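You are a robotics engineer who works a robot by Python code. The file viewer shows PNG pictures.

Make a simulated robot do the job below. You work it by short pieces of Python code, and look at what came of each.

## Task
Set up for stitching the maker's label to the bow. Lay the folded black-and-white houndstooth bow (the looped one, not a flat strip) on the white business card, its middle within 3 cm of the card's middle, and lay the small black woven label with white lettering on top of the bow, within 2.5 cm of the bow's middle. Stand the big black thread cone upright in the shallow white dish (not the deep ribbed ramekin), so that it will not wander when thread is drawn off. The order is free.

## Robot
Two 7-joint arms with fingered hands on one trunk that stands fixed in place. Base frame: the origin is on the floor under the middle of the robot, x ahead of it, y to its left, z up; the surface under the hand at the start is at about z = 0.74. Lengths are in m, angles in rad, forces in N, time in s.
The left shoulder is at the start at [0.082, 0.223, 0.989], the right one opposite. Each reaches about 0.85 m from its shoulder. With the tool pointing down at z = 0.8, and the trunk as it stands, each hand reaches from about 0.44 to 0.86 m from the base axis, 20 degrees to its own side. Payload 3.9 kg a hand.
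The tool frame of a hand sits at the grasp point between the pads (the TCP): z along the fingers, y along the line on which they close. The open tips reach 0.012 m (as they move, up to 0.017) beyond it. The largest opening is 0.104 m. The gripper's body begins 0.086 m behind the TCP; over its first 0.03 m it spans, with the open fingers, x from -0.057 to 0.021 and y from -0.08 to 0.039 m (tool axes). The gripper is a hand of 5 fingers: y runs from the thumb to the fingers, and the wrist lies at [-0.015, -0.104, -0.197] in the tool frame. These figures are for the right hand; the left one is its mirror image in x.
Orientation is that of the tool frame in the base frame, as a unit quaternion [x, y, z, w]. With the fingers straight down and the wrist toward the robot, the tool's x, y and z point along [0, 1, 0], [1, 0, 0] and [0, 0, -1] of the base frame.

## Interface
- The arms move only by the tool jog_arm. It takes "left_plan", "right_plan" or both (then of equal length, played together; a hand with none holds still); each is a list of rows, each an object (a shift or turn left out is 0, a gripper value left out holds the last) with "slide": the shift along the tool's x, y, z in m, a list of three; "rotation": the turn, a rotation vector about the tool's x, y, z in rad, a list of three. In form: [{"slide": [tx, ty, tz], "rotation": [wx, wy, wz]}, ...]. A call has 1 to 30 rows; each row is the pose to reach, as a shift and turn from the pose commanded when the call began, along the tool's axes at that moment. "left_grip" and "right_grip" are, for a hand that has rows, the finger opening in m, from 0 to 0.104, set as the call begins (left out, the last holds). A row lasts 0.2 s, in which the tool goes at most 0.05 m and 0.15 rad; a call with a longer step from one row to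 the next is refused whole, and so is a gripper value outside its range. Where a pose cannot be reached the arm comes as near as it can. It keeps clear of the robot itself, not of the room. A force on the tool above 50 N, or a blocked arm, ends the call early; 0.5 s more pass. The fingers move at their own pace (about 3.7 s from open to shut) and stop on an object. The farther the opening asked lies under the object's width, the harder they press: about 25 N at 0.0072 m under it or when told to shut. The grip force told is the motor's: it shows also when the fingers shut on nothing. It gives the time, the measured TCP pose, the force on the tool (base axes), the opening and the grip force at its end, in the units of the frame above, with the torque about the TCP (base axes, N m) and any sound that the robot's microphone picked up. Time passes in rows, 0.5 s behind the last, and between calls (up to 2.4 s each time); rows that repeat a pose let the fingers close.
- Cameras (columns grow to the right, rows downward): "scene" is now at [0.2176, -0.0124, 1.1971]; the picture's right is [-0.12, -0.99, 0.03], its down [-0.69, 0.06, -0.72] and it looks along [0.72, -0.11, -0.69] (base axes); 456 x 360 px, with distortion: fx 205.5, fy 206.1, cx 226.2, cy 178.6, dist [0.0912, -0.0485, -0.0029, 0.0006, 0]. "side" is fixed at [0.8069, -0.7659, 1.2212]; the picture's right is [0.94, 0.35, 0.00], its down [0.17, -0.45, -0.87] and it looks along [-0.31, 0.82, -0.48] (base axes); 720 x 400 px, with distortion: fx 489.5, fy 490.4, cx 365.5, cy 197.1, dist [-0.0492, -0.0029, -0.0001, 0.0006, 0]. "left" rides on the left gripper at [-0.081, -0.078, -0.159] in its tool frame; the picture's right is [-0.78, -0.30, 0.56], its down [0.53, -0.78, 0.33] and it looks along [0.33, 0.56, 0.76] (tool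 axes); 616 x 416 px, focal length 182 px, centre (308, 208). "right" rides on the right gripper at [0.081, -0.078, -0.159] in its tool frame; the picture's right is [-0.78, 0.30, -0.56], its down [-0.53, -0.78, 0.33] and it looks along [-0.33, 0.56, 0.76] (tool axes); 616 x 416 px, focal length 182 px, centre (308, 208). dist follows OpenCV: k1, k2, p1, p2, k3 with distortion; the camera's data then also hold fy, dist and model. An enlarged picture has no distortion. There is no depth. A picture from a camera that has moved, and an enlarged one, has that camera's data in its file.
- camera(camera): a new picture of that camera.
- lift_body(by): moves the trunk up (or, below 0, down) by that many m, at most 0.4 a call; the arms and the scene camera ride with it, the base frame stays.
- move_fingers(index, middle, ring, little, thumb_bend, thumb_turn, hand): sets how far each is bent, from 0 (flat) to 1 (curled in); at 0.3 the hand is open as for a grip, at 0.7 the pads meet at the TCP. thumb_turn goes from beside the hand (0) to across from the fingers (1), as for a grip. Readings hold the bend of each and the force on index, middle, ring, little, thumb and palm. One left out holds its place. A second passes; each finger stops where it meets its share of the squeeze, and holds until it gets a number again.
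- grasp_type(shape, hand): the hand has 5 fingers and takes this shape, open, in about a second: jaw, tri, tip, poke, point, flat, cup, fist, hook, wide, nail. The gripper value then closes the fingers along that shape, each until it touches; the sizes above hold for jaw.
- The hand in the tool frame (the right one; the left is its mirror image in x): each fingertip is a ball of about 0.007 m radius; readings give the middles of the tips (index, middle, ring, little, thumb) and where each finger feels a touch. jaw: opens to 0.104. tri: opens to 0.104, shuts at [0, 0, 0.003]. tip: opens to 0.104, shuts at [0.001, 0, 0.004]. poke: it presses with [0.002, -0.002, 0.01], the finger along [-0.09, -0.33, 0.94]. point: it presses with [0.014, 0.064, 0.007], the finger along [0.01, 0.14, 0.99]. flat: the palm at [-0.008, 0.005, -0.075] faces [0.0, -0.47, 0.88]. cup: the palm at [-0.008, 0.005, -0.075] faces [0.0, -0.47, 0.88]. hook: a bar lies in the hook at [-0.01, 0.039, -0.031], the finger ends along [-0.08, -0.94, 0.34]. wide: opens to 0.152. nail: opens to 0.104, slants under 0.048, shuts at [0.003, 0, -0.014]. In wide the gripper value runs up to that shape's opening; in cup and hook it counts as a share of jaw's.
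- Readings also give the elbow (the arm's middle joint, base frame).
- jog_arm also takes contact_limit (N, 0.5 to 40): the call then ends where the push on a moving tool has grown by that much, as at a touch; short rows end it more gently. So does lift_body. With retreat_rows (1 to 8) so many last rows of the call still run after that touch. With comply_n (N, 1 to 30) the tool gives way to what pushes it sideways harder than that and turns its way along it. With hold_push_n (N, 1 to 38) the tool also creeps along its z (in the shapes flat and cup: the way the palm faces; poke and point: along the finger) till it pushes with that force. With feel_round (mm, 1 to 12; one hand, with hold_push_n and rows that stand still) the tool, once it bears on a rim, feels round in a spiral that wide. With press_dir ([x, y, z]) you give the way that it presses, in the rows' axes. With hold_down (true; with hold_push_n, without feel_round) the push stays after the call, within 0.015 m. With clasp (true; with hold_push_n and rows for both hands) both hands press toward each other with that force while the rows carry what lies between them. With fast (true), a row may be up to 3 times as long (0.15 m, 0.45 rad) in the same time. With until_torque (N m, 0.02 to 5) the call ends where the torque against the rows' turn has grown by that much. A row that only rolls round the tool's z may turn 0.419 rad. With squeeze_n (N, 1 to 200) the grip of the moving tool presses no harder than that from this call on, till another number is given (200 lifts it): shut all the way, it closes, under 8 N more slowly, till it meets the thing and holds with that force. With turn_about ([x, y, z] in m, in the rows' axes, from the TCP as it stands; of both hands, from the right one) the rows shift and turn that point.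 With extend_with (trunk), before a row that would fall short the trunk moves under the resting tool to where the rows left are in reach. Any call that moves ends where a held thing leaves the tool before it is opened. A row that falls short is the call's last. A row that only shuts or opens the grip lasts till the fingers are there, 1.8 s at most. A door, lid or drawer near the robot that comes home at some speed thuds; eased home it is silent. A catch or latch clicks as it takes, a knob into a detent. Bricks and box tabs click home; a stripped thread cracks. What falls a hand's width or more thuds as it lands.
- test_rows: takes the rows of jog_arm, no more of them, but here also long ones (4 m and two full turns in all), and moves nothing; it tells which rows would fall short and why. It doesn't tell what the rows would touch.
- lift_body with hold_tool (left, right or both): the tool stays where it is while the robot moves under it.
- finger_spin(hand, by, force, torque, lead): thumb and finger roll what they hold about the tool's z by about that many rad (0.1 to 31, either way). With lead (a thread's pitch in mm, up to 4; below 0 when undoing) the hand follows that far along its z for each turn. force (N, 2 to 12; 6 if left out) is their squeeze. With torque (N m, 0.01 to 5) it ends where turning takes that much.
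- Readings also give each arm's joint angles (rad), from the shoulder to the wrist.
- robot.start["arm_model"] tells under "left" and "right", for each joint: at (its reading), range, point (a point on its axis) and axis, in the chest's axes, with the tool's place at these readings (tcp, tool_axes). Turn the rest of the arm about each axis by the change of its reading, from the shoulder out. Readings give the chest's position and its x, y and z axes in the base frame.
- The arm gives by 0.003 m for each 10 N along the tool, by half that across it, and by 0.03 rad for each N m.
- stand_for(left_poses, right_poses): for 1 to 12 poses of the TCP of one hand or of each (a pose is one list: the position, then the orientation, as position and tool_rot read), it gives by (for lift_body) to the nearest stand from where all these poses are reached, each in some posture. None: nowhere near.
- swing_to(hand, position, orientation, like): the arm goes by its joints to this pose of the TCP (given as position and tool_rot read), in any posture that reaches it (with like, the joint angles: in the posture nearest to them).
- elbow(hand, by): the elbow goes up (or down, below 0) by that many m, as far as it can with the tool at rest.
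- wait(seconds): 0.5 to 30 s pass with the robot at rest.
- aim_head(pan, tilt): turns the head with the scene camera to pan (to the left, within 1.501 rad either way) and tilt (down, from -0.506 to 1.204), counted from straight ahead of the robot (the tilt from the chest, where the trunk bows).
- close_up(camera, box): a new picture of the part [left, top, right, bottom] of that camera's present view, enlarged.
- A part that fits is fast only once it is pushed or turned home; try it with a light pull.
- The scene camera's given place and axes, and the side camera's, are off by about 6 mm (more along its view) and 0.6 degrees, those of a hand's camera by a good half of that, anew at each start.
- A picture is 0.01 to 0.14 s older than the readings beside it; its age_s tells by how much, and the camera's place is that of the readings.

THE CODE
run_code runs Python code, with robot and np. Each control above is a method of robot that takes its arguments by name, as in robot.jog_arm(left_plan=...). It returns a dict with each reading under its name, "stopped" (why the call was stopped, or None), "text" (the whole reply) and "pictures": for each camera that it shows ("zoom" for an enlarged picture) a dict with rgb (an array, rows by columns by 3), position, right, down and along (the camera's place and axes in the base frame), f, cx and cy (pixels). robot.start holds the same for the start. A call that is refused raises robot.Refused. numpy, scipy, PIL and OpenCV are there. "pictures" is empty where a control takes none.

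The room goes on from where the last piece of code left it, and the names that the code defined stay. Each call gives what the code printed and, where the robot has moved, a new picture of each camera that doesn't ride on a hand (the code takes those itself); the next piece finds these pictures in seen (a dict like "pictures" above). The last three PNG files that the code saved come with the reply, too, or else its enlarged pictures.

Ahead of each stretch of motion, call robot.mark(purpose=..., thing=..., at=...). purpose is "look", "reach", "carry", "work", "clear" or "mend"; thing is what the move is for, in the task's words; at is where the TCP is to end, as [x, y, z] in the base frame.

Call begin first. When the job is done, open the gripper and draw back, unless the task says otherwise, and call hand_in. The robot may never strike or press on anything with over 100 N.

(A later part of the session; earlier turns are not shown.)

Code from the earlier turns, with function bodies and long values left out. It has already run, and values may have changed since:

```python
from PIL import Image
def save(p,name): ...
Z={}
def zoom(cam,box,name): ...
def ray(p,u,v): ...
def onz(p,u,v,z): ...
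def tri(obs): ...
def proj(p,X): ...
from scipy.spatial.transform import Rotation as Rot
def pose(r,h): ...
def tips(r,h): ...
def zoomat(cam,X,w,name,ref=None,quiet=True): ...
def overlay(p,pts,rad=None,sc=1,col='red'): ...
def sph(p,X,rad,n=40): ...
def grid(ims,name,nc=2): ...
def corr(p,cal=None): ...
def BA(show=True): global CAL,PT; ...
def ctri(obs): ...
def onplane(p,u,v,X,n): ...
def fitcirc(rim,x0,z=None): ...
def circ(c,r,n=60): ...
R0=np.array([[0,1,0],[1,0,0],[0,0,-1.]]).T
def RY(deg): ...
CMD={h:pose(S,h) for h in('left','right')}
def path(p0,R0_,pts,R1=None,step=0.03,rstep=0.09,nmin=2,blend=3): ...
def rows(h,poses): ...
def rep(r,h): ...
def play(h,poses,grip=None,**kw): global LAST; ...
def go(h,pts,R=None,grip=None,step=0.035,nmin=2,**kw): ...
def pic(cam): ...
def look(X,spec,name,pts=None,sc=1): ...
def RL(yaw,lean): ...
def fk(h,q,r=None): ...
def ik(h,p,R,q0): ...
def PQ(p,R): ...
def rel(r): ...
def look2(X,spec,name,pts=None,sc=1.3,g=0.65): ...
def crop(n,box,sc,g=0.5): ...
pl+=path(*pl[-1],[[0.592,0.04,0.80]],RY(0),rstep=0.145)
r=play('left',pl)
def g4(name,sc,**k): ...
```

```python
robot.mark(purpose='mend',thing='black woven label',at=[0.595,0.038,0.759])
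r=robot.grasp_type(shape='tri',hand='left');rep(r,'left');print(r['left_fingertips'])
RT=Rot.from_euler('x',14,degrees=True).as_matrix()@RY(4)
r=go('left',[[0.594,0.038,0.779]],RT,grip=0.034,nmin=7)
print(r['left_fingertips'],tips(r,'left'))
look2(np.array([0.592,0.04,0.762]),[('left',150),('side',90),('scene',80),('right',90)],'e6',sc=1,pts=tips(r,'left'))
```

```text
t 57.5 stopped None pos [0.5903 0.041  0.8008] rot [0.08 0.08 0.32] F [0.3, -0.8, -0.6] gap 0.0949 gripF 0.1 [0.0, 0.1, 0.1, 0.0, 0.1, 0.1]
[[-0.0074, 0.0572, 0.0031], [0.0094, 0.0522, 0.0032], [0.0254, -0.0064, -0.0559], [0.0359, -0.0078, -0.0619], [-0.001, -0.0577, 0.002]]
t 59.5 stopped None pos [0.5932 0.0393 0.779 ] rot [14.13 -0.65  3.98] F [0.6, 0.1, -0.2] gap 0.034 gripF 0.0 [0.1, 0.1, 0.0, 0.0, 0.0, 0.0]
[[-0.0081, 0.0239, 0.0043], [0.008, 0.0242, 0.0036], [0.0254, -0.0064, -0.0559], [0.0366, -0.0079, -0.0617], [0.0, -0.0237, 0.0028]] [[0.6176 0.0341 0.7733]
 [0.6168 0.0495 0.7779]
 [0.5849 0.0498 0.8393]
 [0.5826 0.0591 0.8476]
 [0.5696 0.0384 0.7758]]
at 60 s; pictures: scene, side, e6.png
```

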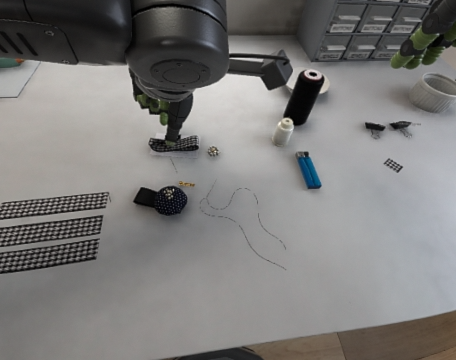

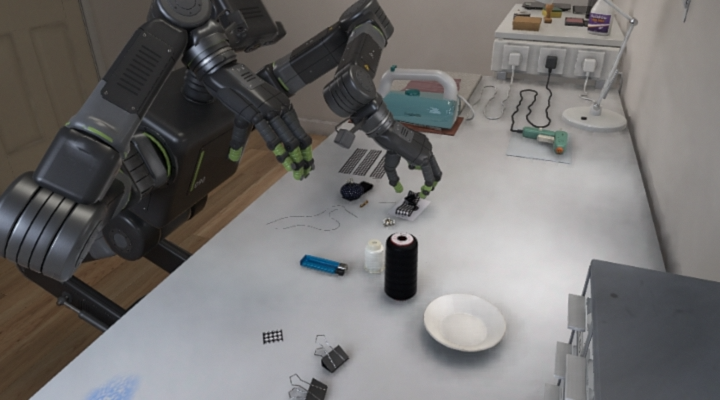

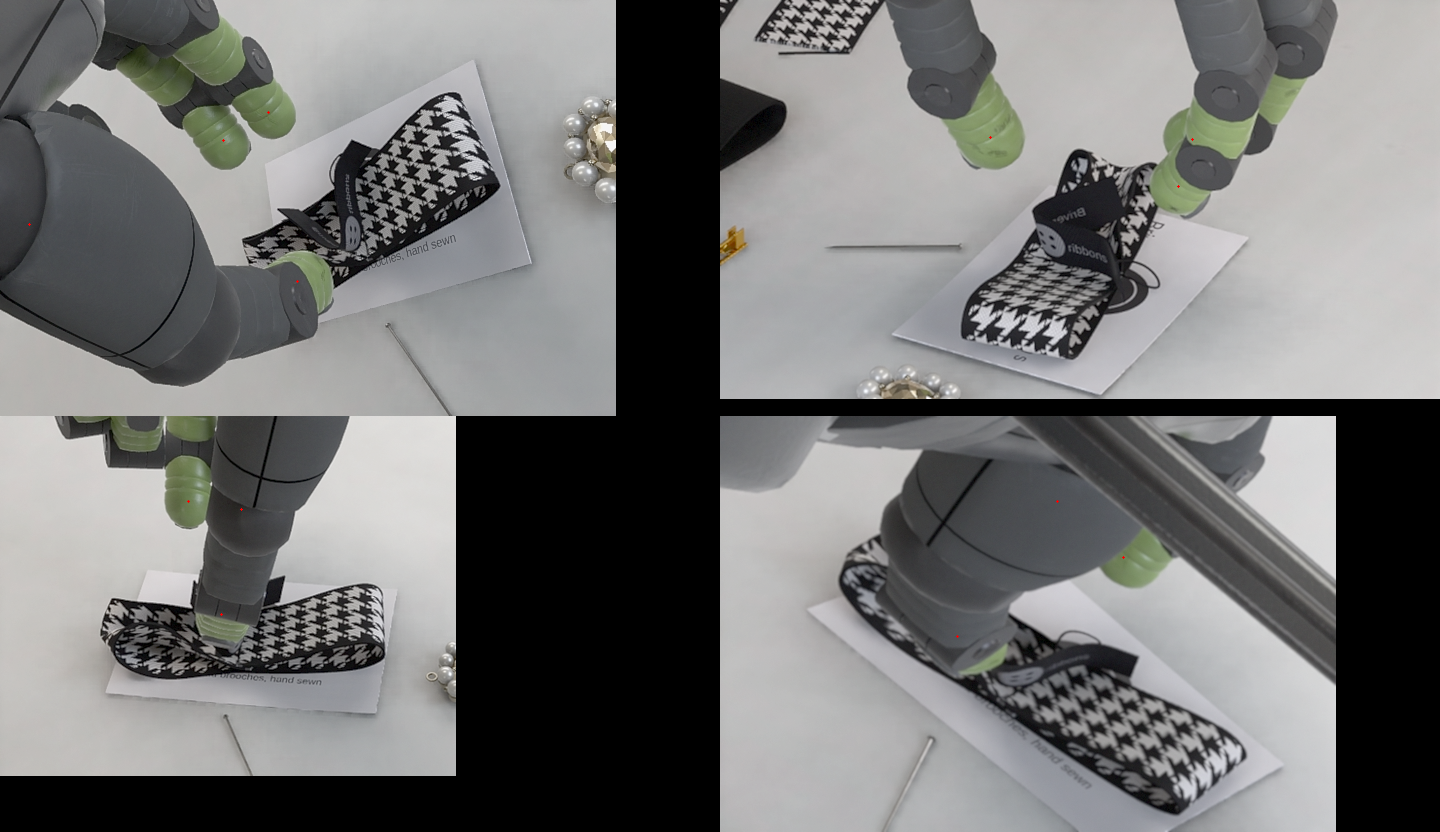

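```python
RT=Rot.from_euler('x',11,degrees=True).as_matrix()@RY(2)
r=go('left',[[0.594,0.037,0.7588]],RT,step=0.006)
print(tips(r,'left')[[0,1,4]])
look2(np.array([0.592,0.04,0.754]),[('left',130),('side',70),('scene',65),('right',70)],'e7',sc=1)
```

```text
t 60.9 stopped None pos [0.5953 0.0384 0.7567] rot [11.2  -0.16  2.03] F [-0.4, -0.3, 0.4] gap 0.0351 gripF 0.0 [0.0, 0.1, 0.0, 0.0, 0.0, 0.0]
[[0.6195 0.0321 0.7511]
 [0.6193 0.0489 0.7542]
 [0.5702 0.0375 0.754 ]]
at 61 s; pictures: scene, side, e7.png
```

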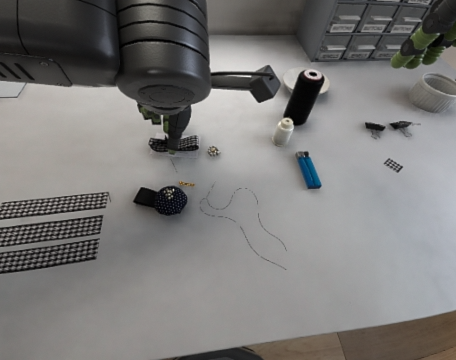

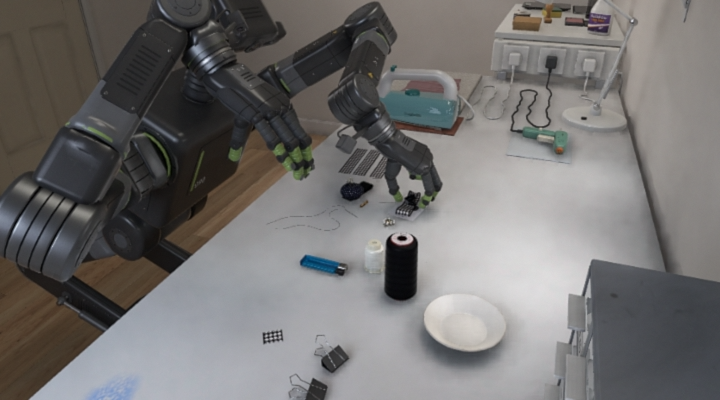

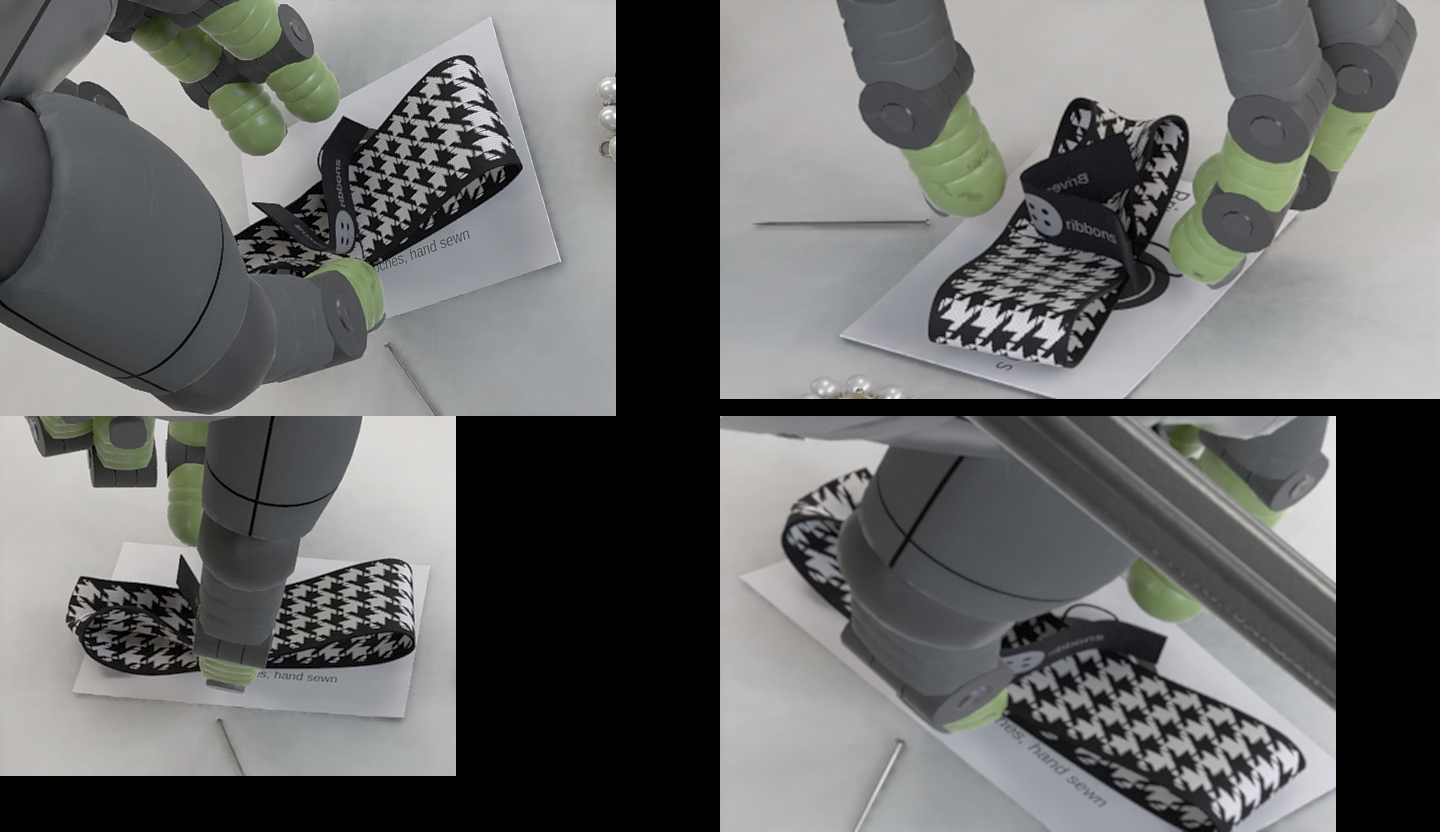

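```python
print('index',g4('e7',1,side=(1204,250),right=(1165,586)))
print('thumb',onplane(corr('e7_side'),968-720,180,np.array([0,0.0368,0]),np.array([0,1.,0])))
print('middle',onplane(corr('e7_scene'),190,523-416,np.array([0.619,0,0]),np.array([1.,0,0])))
for nme,P2 in(('e6',[(474,60),(531,264)]),('e7',[(491,17),(561,261)])):print(nme,[onz(corr(nme+'_left'),u,v,0.7407) for u,v in P2])
T3=tips(r,'left')[[0,1,4]]
grid([overlay(corr('e7_'+c),np.vstack([sph(corr('e7_'+c),t,0.007) for t in T3])) for c in('left','side','scene','right')],'e8.png')
```

```text
index (array([0.6187, 0.0319, 0.7528]), array([0.4, 0.4]))
thumb [0.5709 0.0368 0.7559]
middle [0.619  0.0503 0.7539]
e6 [array([ 0.6118, -0.0131,  0.7407]), array([ 0.5576, -0.0036,  0.7407])]
e7 [array([ 0.6114, -0.0147,  0.7407]), array([ 0.5579, -0.0053,  0.7407])]
at 61 s; pictures: e8.png
```

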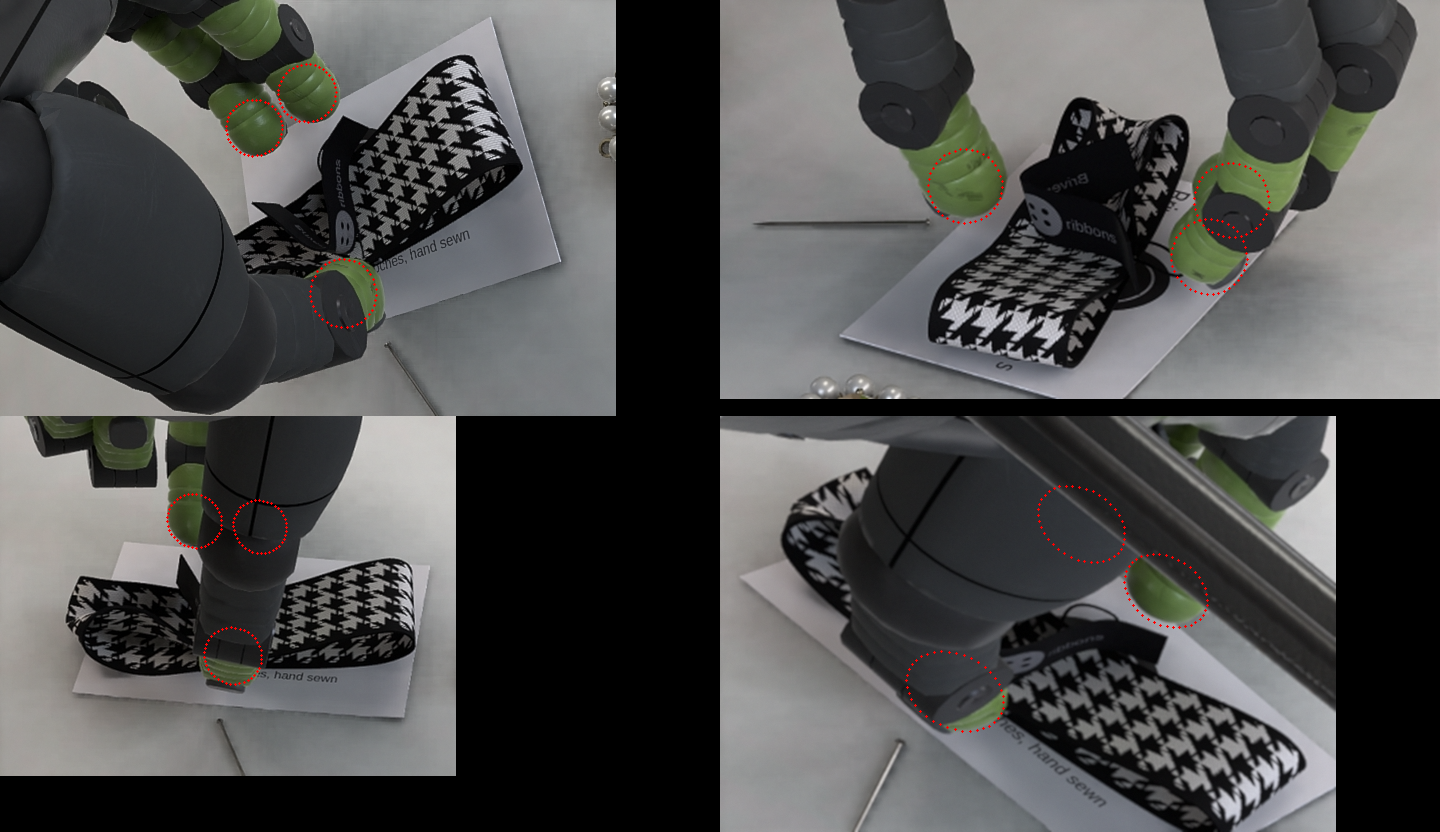

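```python
p,R=CMD['left'];dv=np.array([-0.003,-0.0012,0.0006])
robot.mark(purpose='mend',thing='black woven label',at=(p+dv).tolist())
r=play('left',[(p+dv*k/4,R) for k in(1,2,3,4)],grip=0.012,squeeze_n=8)
print(tips(r,'left')[[0,1,4]])
look2(np.array([0.592,0.04,0.754]),[('left',130),('side',70),('scene',65),('right',70)],'e9',sc=1)
```

```text
t 63.1 stopped None pos [0.5904 0.0359 0.7586] rot [11.2  -0.16  2.03] F [0.2, -0.3, -0.8] gap 0.0077 gripF 1.3 [0.0, 0.0, 0.0, 0.0, 0.1, 0.1]
[[0.6009 0.0282 0.7528]
 [0.599  0.0462 0.7569]
 [0.5807 0.0354 0.7563]]
at 63 s; pictures: scene, side, e9.png
```

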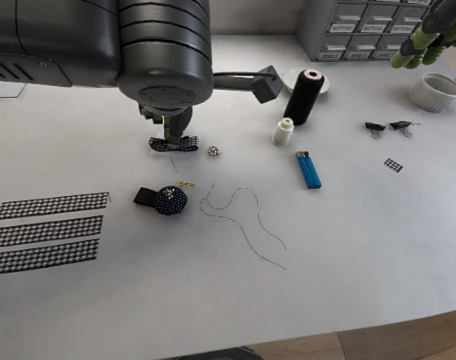

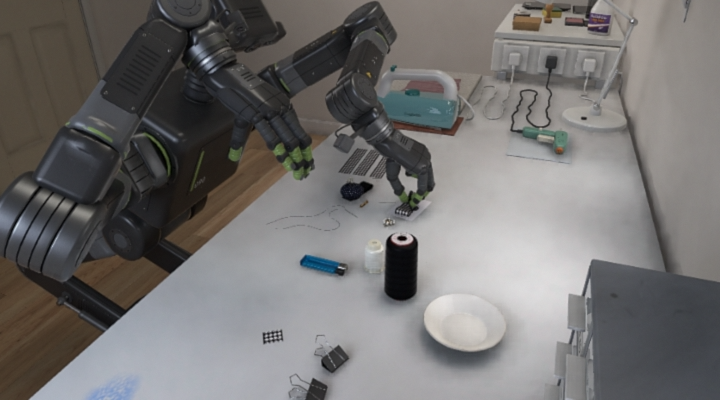

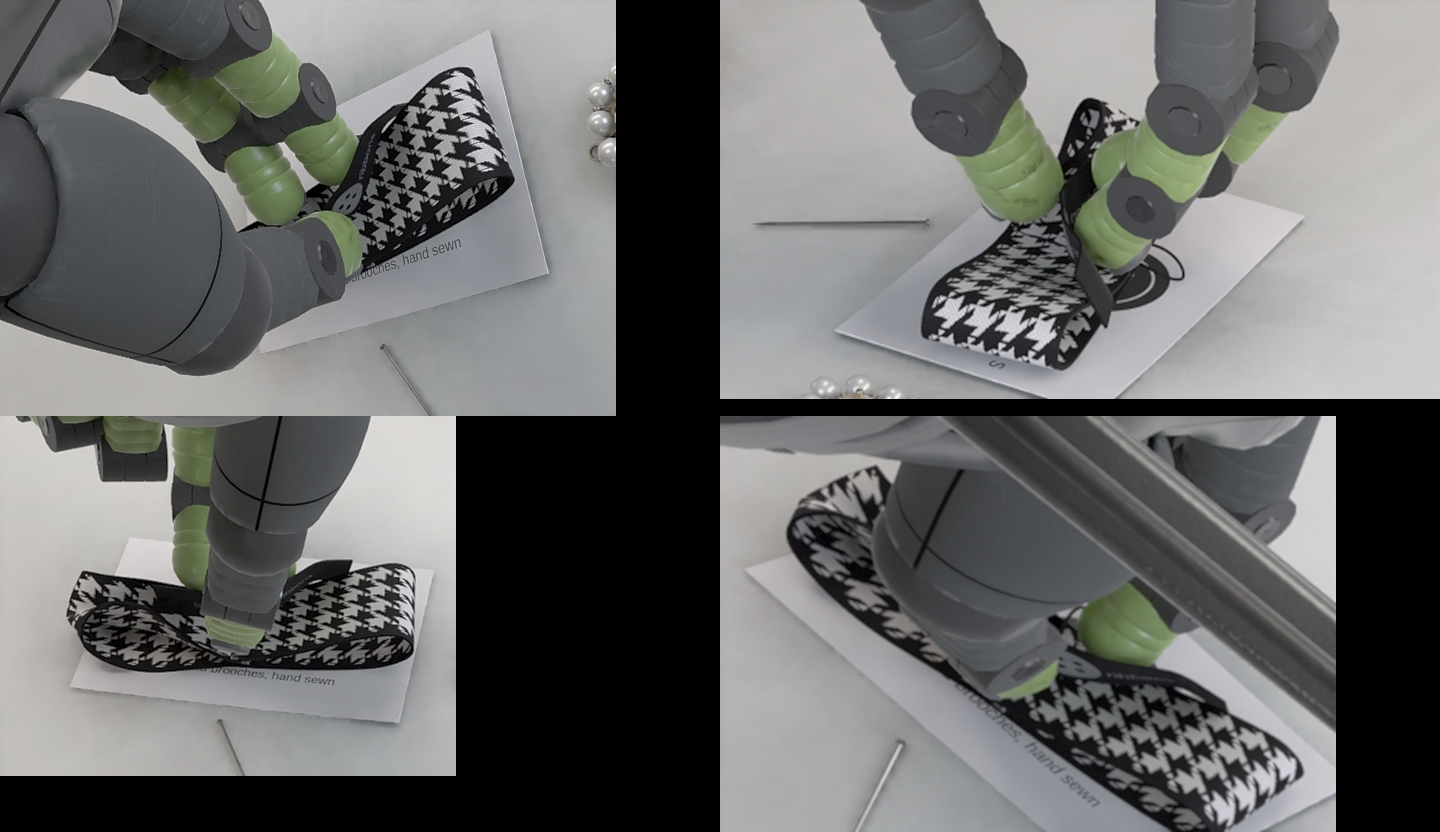

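```python
r=play('left',[CMD['left']]*2,grip=0.0,squeeze_n=9)
print(tips(r,'left')[[0,1,4]],r['left_fingertips'])
look2(np.array([0.592,0.04,0.754]),[('left',130),('side',70),('scene',65),('right',70)],'f1',sc=1)
```

```text
t 64.3 stopped None pos [0.5904 0.0359 0.7585] rot [11.2  -0.16  2.03] F [0.1, 0.4, 0.1] gap 0.0049 gripF 8.7 [0.0, 0.0, 0.1, 0.1, 0.1, 0.0]
[[0.5972 0.0294 0.7546]
 [0.5951 0.0455 0.7591]
 [0.5857 0.0351 0.7578]] [[-0.0074, 0.0065, 0.0026], [0.0094, 0.005, 0.0013], [0.0249, -0.0046, -0.0651], [0.0379, -0.0068, -0.0697], [-0.0007, -0.0047, 0.0005]]
at 64 s; pictures: scene, side, f1.png
```

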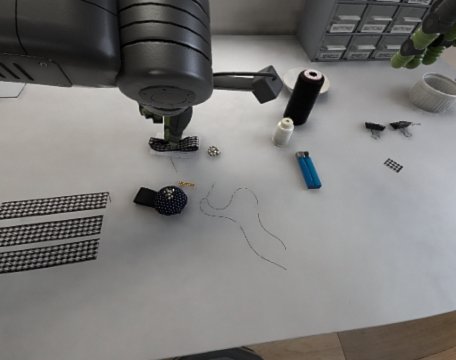

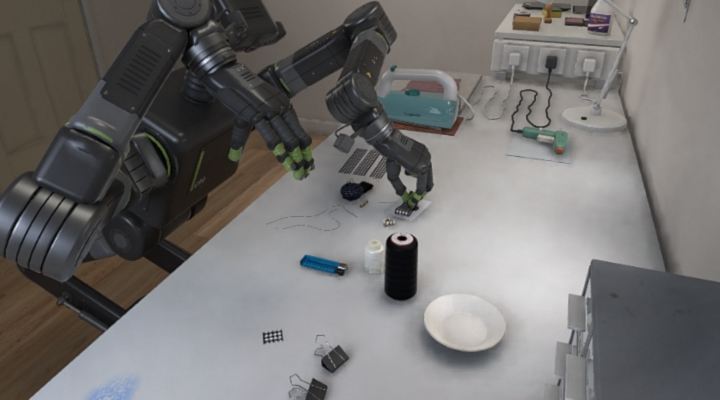

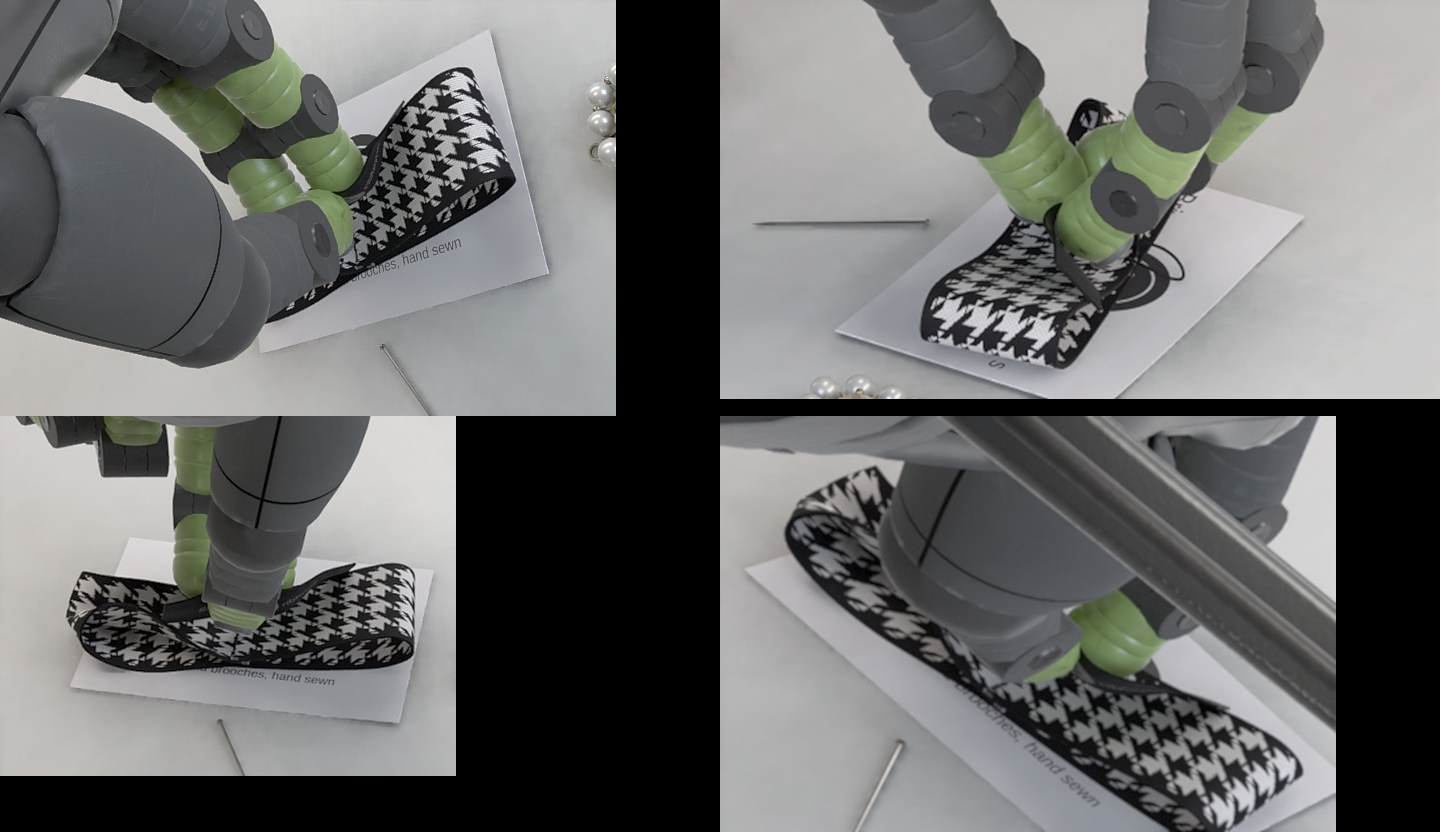

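```python
p,R=CMD['left']
robot.mark(purpose='mend',thing='black woven label',at=(p+[0,0,0.018]).tolist())
def RTilt(tilt,roll,yaw): return Rot.from_euler('z',yaw,degrees=True).as_matrix()@Rot.from_euler('y',tilt,degrees=True).as_matrix()@Rot.from_euler('x',roll,degrees=True).as_matrix()@R0
r=go('left',[p+[0,0,0.018]],RTilt(10,9,0),step=0.006)
look2(np.array([0.592,0.036,0.766]),[('left',140),('side',80),('scene',75),('right',80)],'f2',sc=1.25)
```

```text
t 65.9 stopped None pos [0.5894 0.0361 0.7773] rot [ 9.18  9.99 -0.65] F [-1.2, -0.2, 0.5] gap 0.0046 gripF 9.0 [0.0, 0.0, 0.1, 0.0, 0.0, 0.0]
at 66 s; pictures: scene, side, f2.png
```

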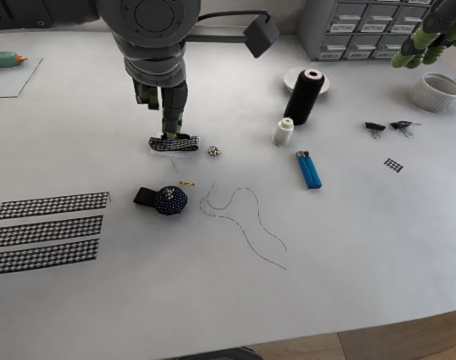

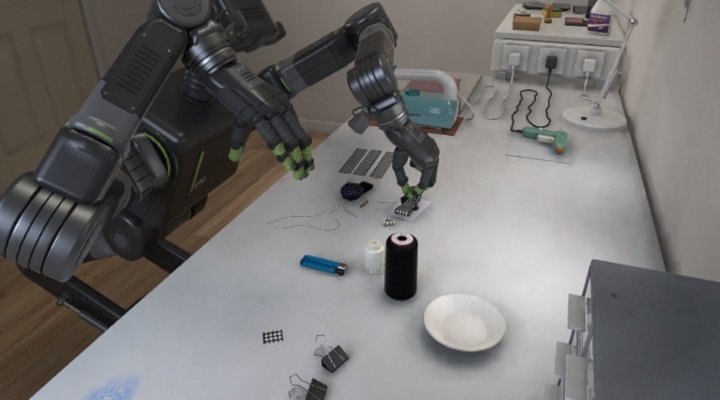

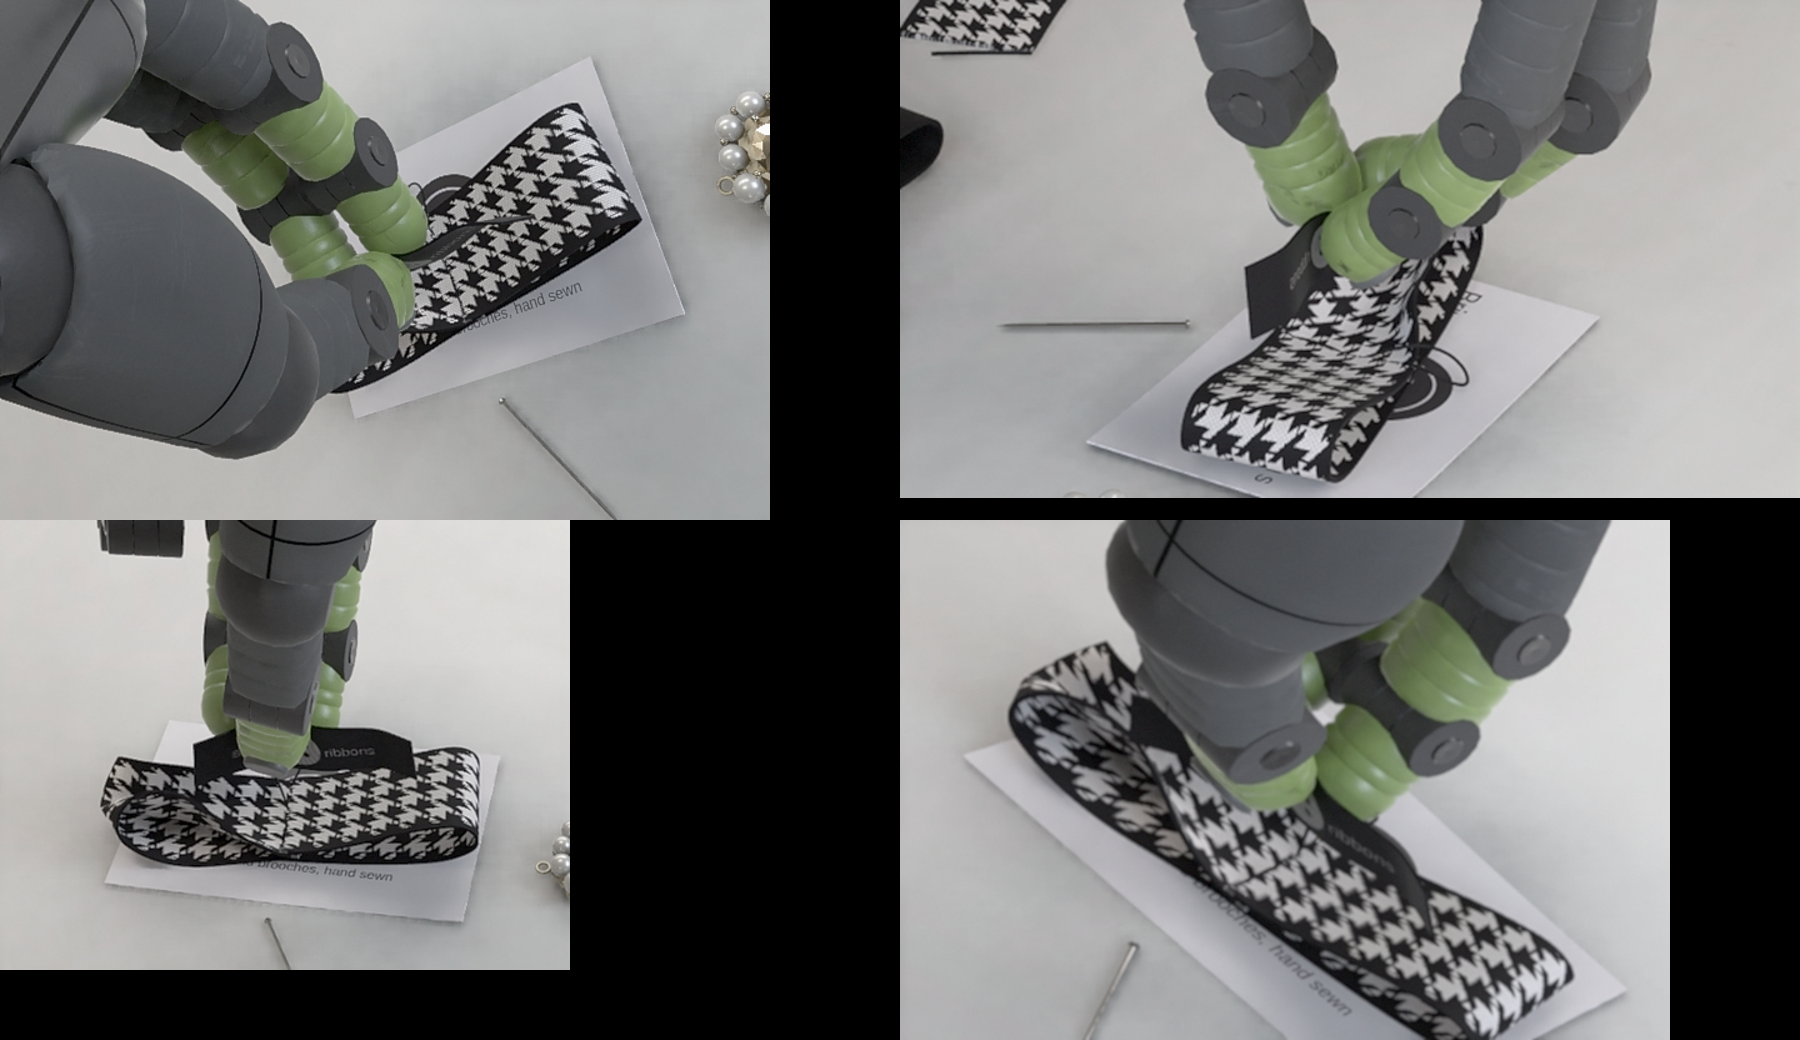

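```python
LC={}
for nm,k in {'rtop':dict(side=(1245,267),scene=(411,741),right=(1429,900)),
'rlow':dict(side=(1252,338),scene=(414,771),right=(1431,930),left=(535,217)),
'Btop':dict(scene=(194,744),right=(1136,697)),
'Blow':dict(scene=(195,785),right=(1132,743)),
'logo':dict(scene=(305,752),right=(1305,810)),
'seam near':dict(scene=(284,851),right=(1237,889)),
'seam far':dict(scene=(284,788),side=(1412,348)),
}.items():
    LC[nm],e=g4('f2',1.25,**k);print(nm,LC[nm],e)
print(tips(r,'left')[[0,1,4]])
cc=np.array([onz(corr('f2_scene'),u/1.25,(v-520)/1.25,0.7407) for u,v in((106,883),(169,721),(500,756),(463,921))]);print(cc,cc.mean(0),np.degrees(np.arctan2(*(cc[0]-cc[3])[[1,0]]))-90)
print('far apex L',g4('f2',1.25,scene=(118,758),right=(1108,643)),'near apex L',g4('f2',1.25,scene=(150,793),right=(1062,696)))
print('R end near',g4('f2',1.25,scene=(478,835),right=(1483,1043),side=(1183,430)),'R end far',g4('f2',1.25,left=(577,104),right=(1572,975),side=(1333,458)))
for tilt in(35,45,55):
    print(tilt,robot.test_rows(left_plan=rows('left',[(np.array([0.593,0.038,0.775]),RTilt(tilt,4,-3)),(np.array([0.595,0.038,0.76]),RTilt(tilt,4,-3)),(np.array([0.62,0.038,0.79]),RTilt(tilt,4,-3))]))['text'])
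```

```text
rtop [0.5818 0.0053 0.7753] [1.3 0.9 1.5]
rlow [0.5835 0.0053 0.7628] [0.5 1.  0.6 1.8]
Btop [0.5847 0.054  0.7734] [0. 0.]
Blow [0.5846 0.0563 0.7607] [0.1 0.1]
logo [0.5898 0.0311 0.7647] [0. 0.]
seam near [0.5831 0.0398 0.7393] [0.4 0.4]
seam far [0.6013 0.0405 0.7441] [2. 2.]
[[0.5952 0.0292 0.7725]
 [0.5943 0.0456 0.7767]
 [0.5847 0.0355 0.7775]]
[[ 0.574   0.0802  0.7407]
 [ 0.6276  0.0693  0.7407]
 [ 0.6101 -0.0138  0.7407]
 [ 0.5565 -0.0026  0.7407]] [0.592  0.0333 0.7407] -11.913743572025183
far apex L (array([0.6069, 0.0783, 0.7488]), array([0.1, 0.1])) near apex L (array([0.5845, 0.0671, 0.76  ]), array([0.8, 0.8]))
R end near (array([ 0.5762, -0.0079,  0.7504]), array([1.4, 1.4, 0.7])) R end far (array([ 0.6011, -0.0096,  0.7506]), array([1.6, 0.4, 1.9]))
35 every row is in reach
left fingertips at the last pose, as now bent (base frame): [[0.622, 0.031, 0.783], [0.623, 0.048, 0.786], [0.655, 0.057, 0.847], [0.658, 0.069, 0.852], [0.615, 0.038, 0.792]]
45 every row is in reach
left fingertips at the last pose, as now bent (base frame): [[0.621, 0.031, 0.783], [0.623, 0.048, 0.785], [0.664, 0.057, 0.84], [0.668, 0.068, 0.845], [0.615, 0.038, 0.792]]
55 every row is in reach
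left fingertips at the last pose, as now bent (base frame): [[0.62, 0.031, 0.783], [0.622, 0.048, 0.785], [0.672, 0.056, 0.832], [0.677, 0.068, 0.836], [0.616, 0.038, 0.793]]
at 66 s; pictures: scene, side
```

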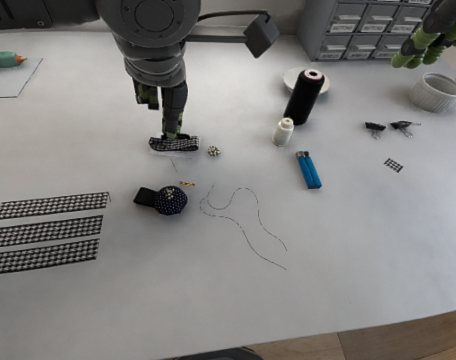

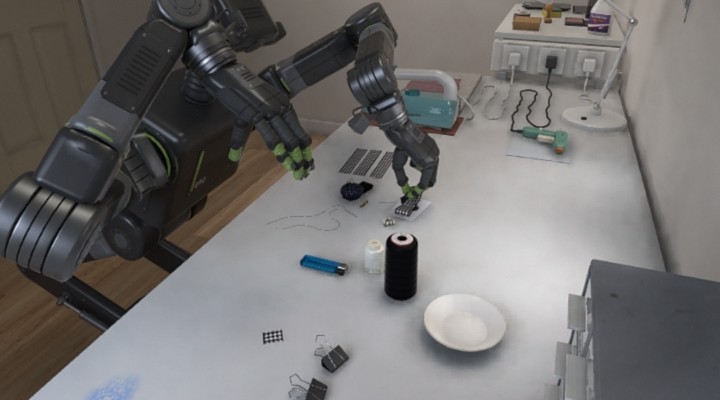

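```python
TB=np.array([0.596,0.0385,0.764])
robot.mark(purpose='carry',thing='black woven label',at=TB.tolist())
r=play('left',path(*CMD['left'],[[TB[0],TB[1],0.777],TB],RTilt(56,9,-2),rstep=0.12))
print(tips(r,'left')[[0,1,4]],r['left_bend'])
look2(np.array([0.592,0.036,0.756]),[('left',150),('side',80),('scene',75),('right',80)],'f3',sc=1.25)
```

```text
t 68.3 stopped None pos [0.5965 0.0396 0.7637] rot [ 9.46 55.72 -6.42] F [-1.1, 0.0, -0.8] gap 0.0007 gripF 9.0 [0.0, 0.1, 0.0, 0.0, 0.0, 0.0]
[[0.5946 0.0312 0.7553]
 [0.5983 0.0489 0.7599]
 [0.5937 0.0388 0.7658]] [0.7, 0.71, 1.0, 1.0, 0.71, 1.0]
at 69 s; pictures: scene, side, f3.png
```

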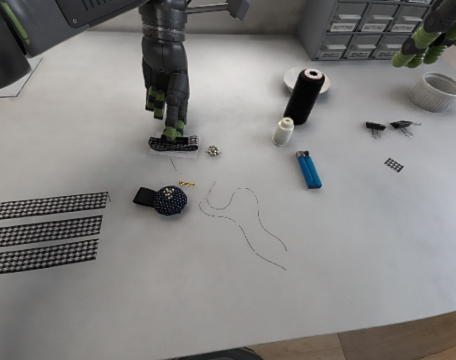

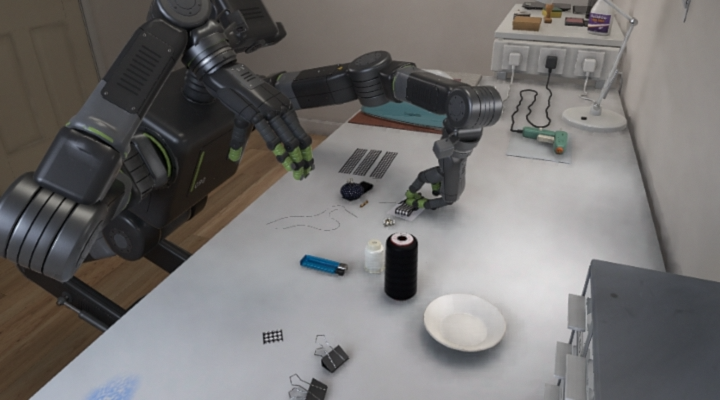

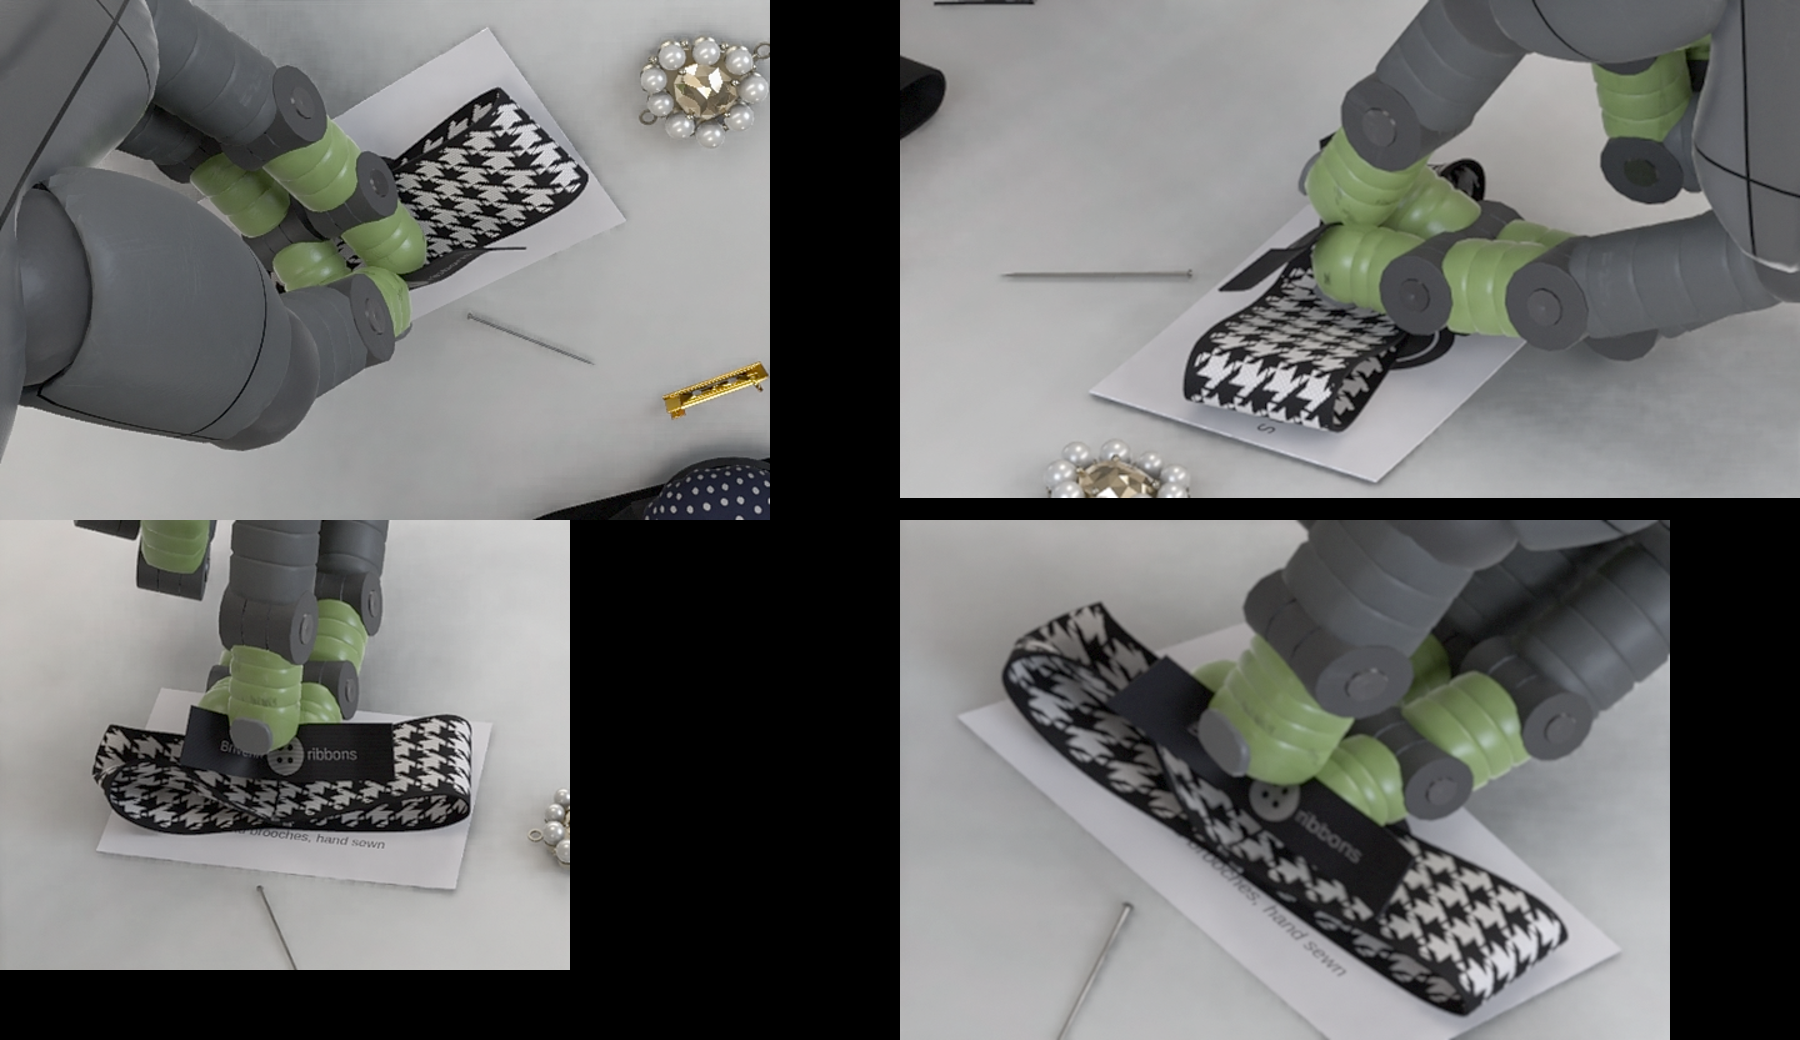

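```python
for nm,k in {'rtop':dict(side=(1264,251),scene=(391,724),right=(1414,858)),
'rlow':dict(side=(1219,291),scene=(394,781),right=(1378,917),left=(525,248)),
'Btop':dict(scene=(192,706),right=(1166,656)),
'Blow':dict(scene=(181,763),right=(1109,708)),
'logo':dict(scene=(286,757),right=(1274,800)),
}.items():
    LC[nm],e=g4('f3',1.25,**k);print(nm,LC[nm],e)
print('card nr',g4('f3',1.25,scene=(456,888),side=(1090,393),left=(626,220)),'card fr',g4('f3',1.25,scene=(492,724),right=(1620,952)),g4('f3',1.25,scene=(492,724),side=(1377,481)))
print('R end near',g4('f3',1.25,scene=(470,803),side=(1186,380),left=(588,178)),'R end far',g4('f3',1.25,left=(501,90),side=(1337,408),right=(1567,935)))
```

```text
rtop [0.5846 0.0089 0.7683] [0.4 0.8 1. ]
rlow [0.5762 0.0097 0.7587] [0.3 0.7 1.1 0.9]
Btop [0.5917 0.0542 0.769 ] [0.1 0.1]
Blow [0.5824 0.0578 0.76  ] [0.2 0.2]
logo [0.5881 0.0351 0.7547] [0.1 0.1]
card nr (array([ 0.557 , -0.0022,  0.7416]), array([0.6, 0.6, 0.5])) card fr (array([ 0.6127, -0.0135,  0.7383]), array([0.1, 0.1])) (array([ 0.6108, -0.0131,  0.7411]), array([0.7, 0.7]))
R end near (array([ 0.5754, -0.0068,  0.7503]), array([0.4, 0.6, 0.4])) R end far (array([ 0.6021, -0.0089,  0.7507]), array([0.1, 1.1, 1.2]))
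at 69 s; pictures: none, as the robot has not moved
```

```python
p,R=CMD['left'];TB=p+[0.0035,0,-0.0015]
robot.mark(purpose='carry',thing='black woven label',at=TB.tolist())
r=go('left',[TB],nmin=2)
robot.mark(purpose='clear',thing='black woven label',at=TB.tolist())
r=robot.move_fingers(thumb_bend=0.56,hand='left');rep(r,'left')
print(tips(r,'left')[[0,1,4]],r['left_bend'])
look2(np.array([0.592,0.036,0.756]),[('left',150),('side',80),('scene',75),('right',80)],'f4',sc=1.25)
```

```text
t 70.3 stopped None pos [0.5984 0.0385 0.762 ] rot [ 9.63 55.75 -6.5 ] F [0.1, 0.8, 0.8] gap 0.0006 gripF 8.7 [0.0, 0.1, 0.0, 0.1, 0.0, 0.1]
t 71.5 stopped None pos [0.5984 0.0387 0.762 ] rot [ 9.63 55.75 -6.5 ] F [0.3, 0.4, -0.3] gap 0.0137 gripF 0.1 [0.0, 0.0, 0.0, 0.0, 0.1, 0.0]
[[0.5957 0.0329 0.7603]
 [0.5992 0.0471 0.7615]
 [0.5827 0.0424 0.7821]] [0.72, 0.72, 1.0, 1.0, 0.58, 1.0]
at 71 s; pictures: scene, side, f4.png
```

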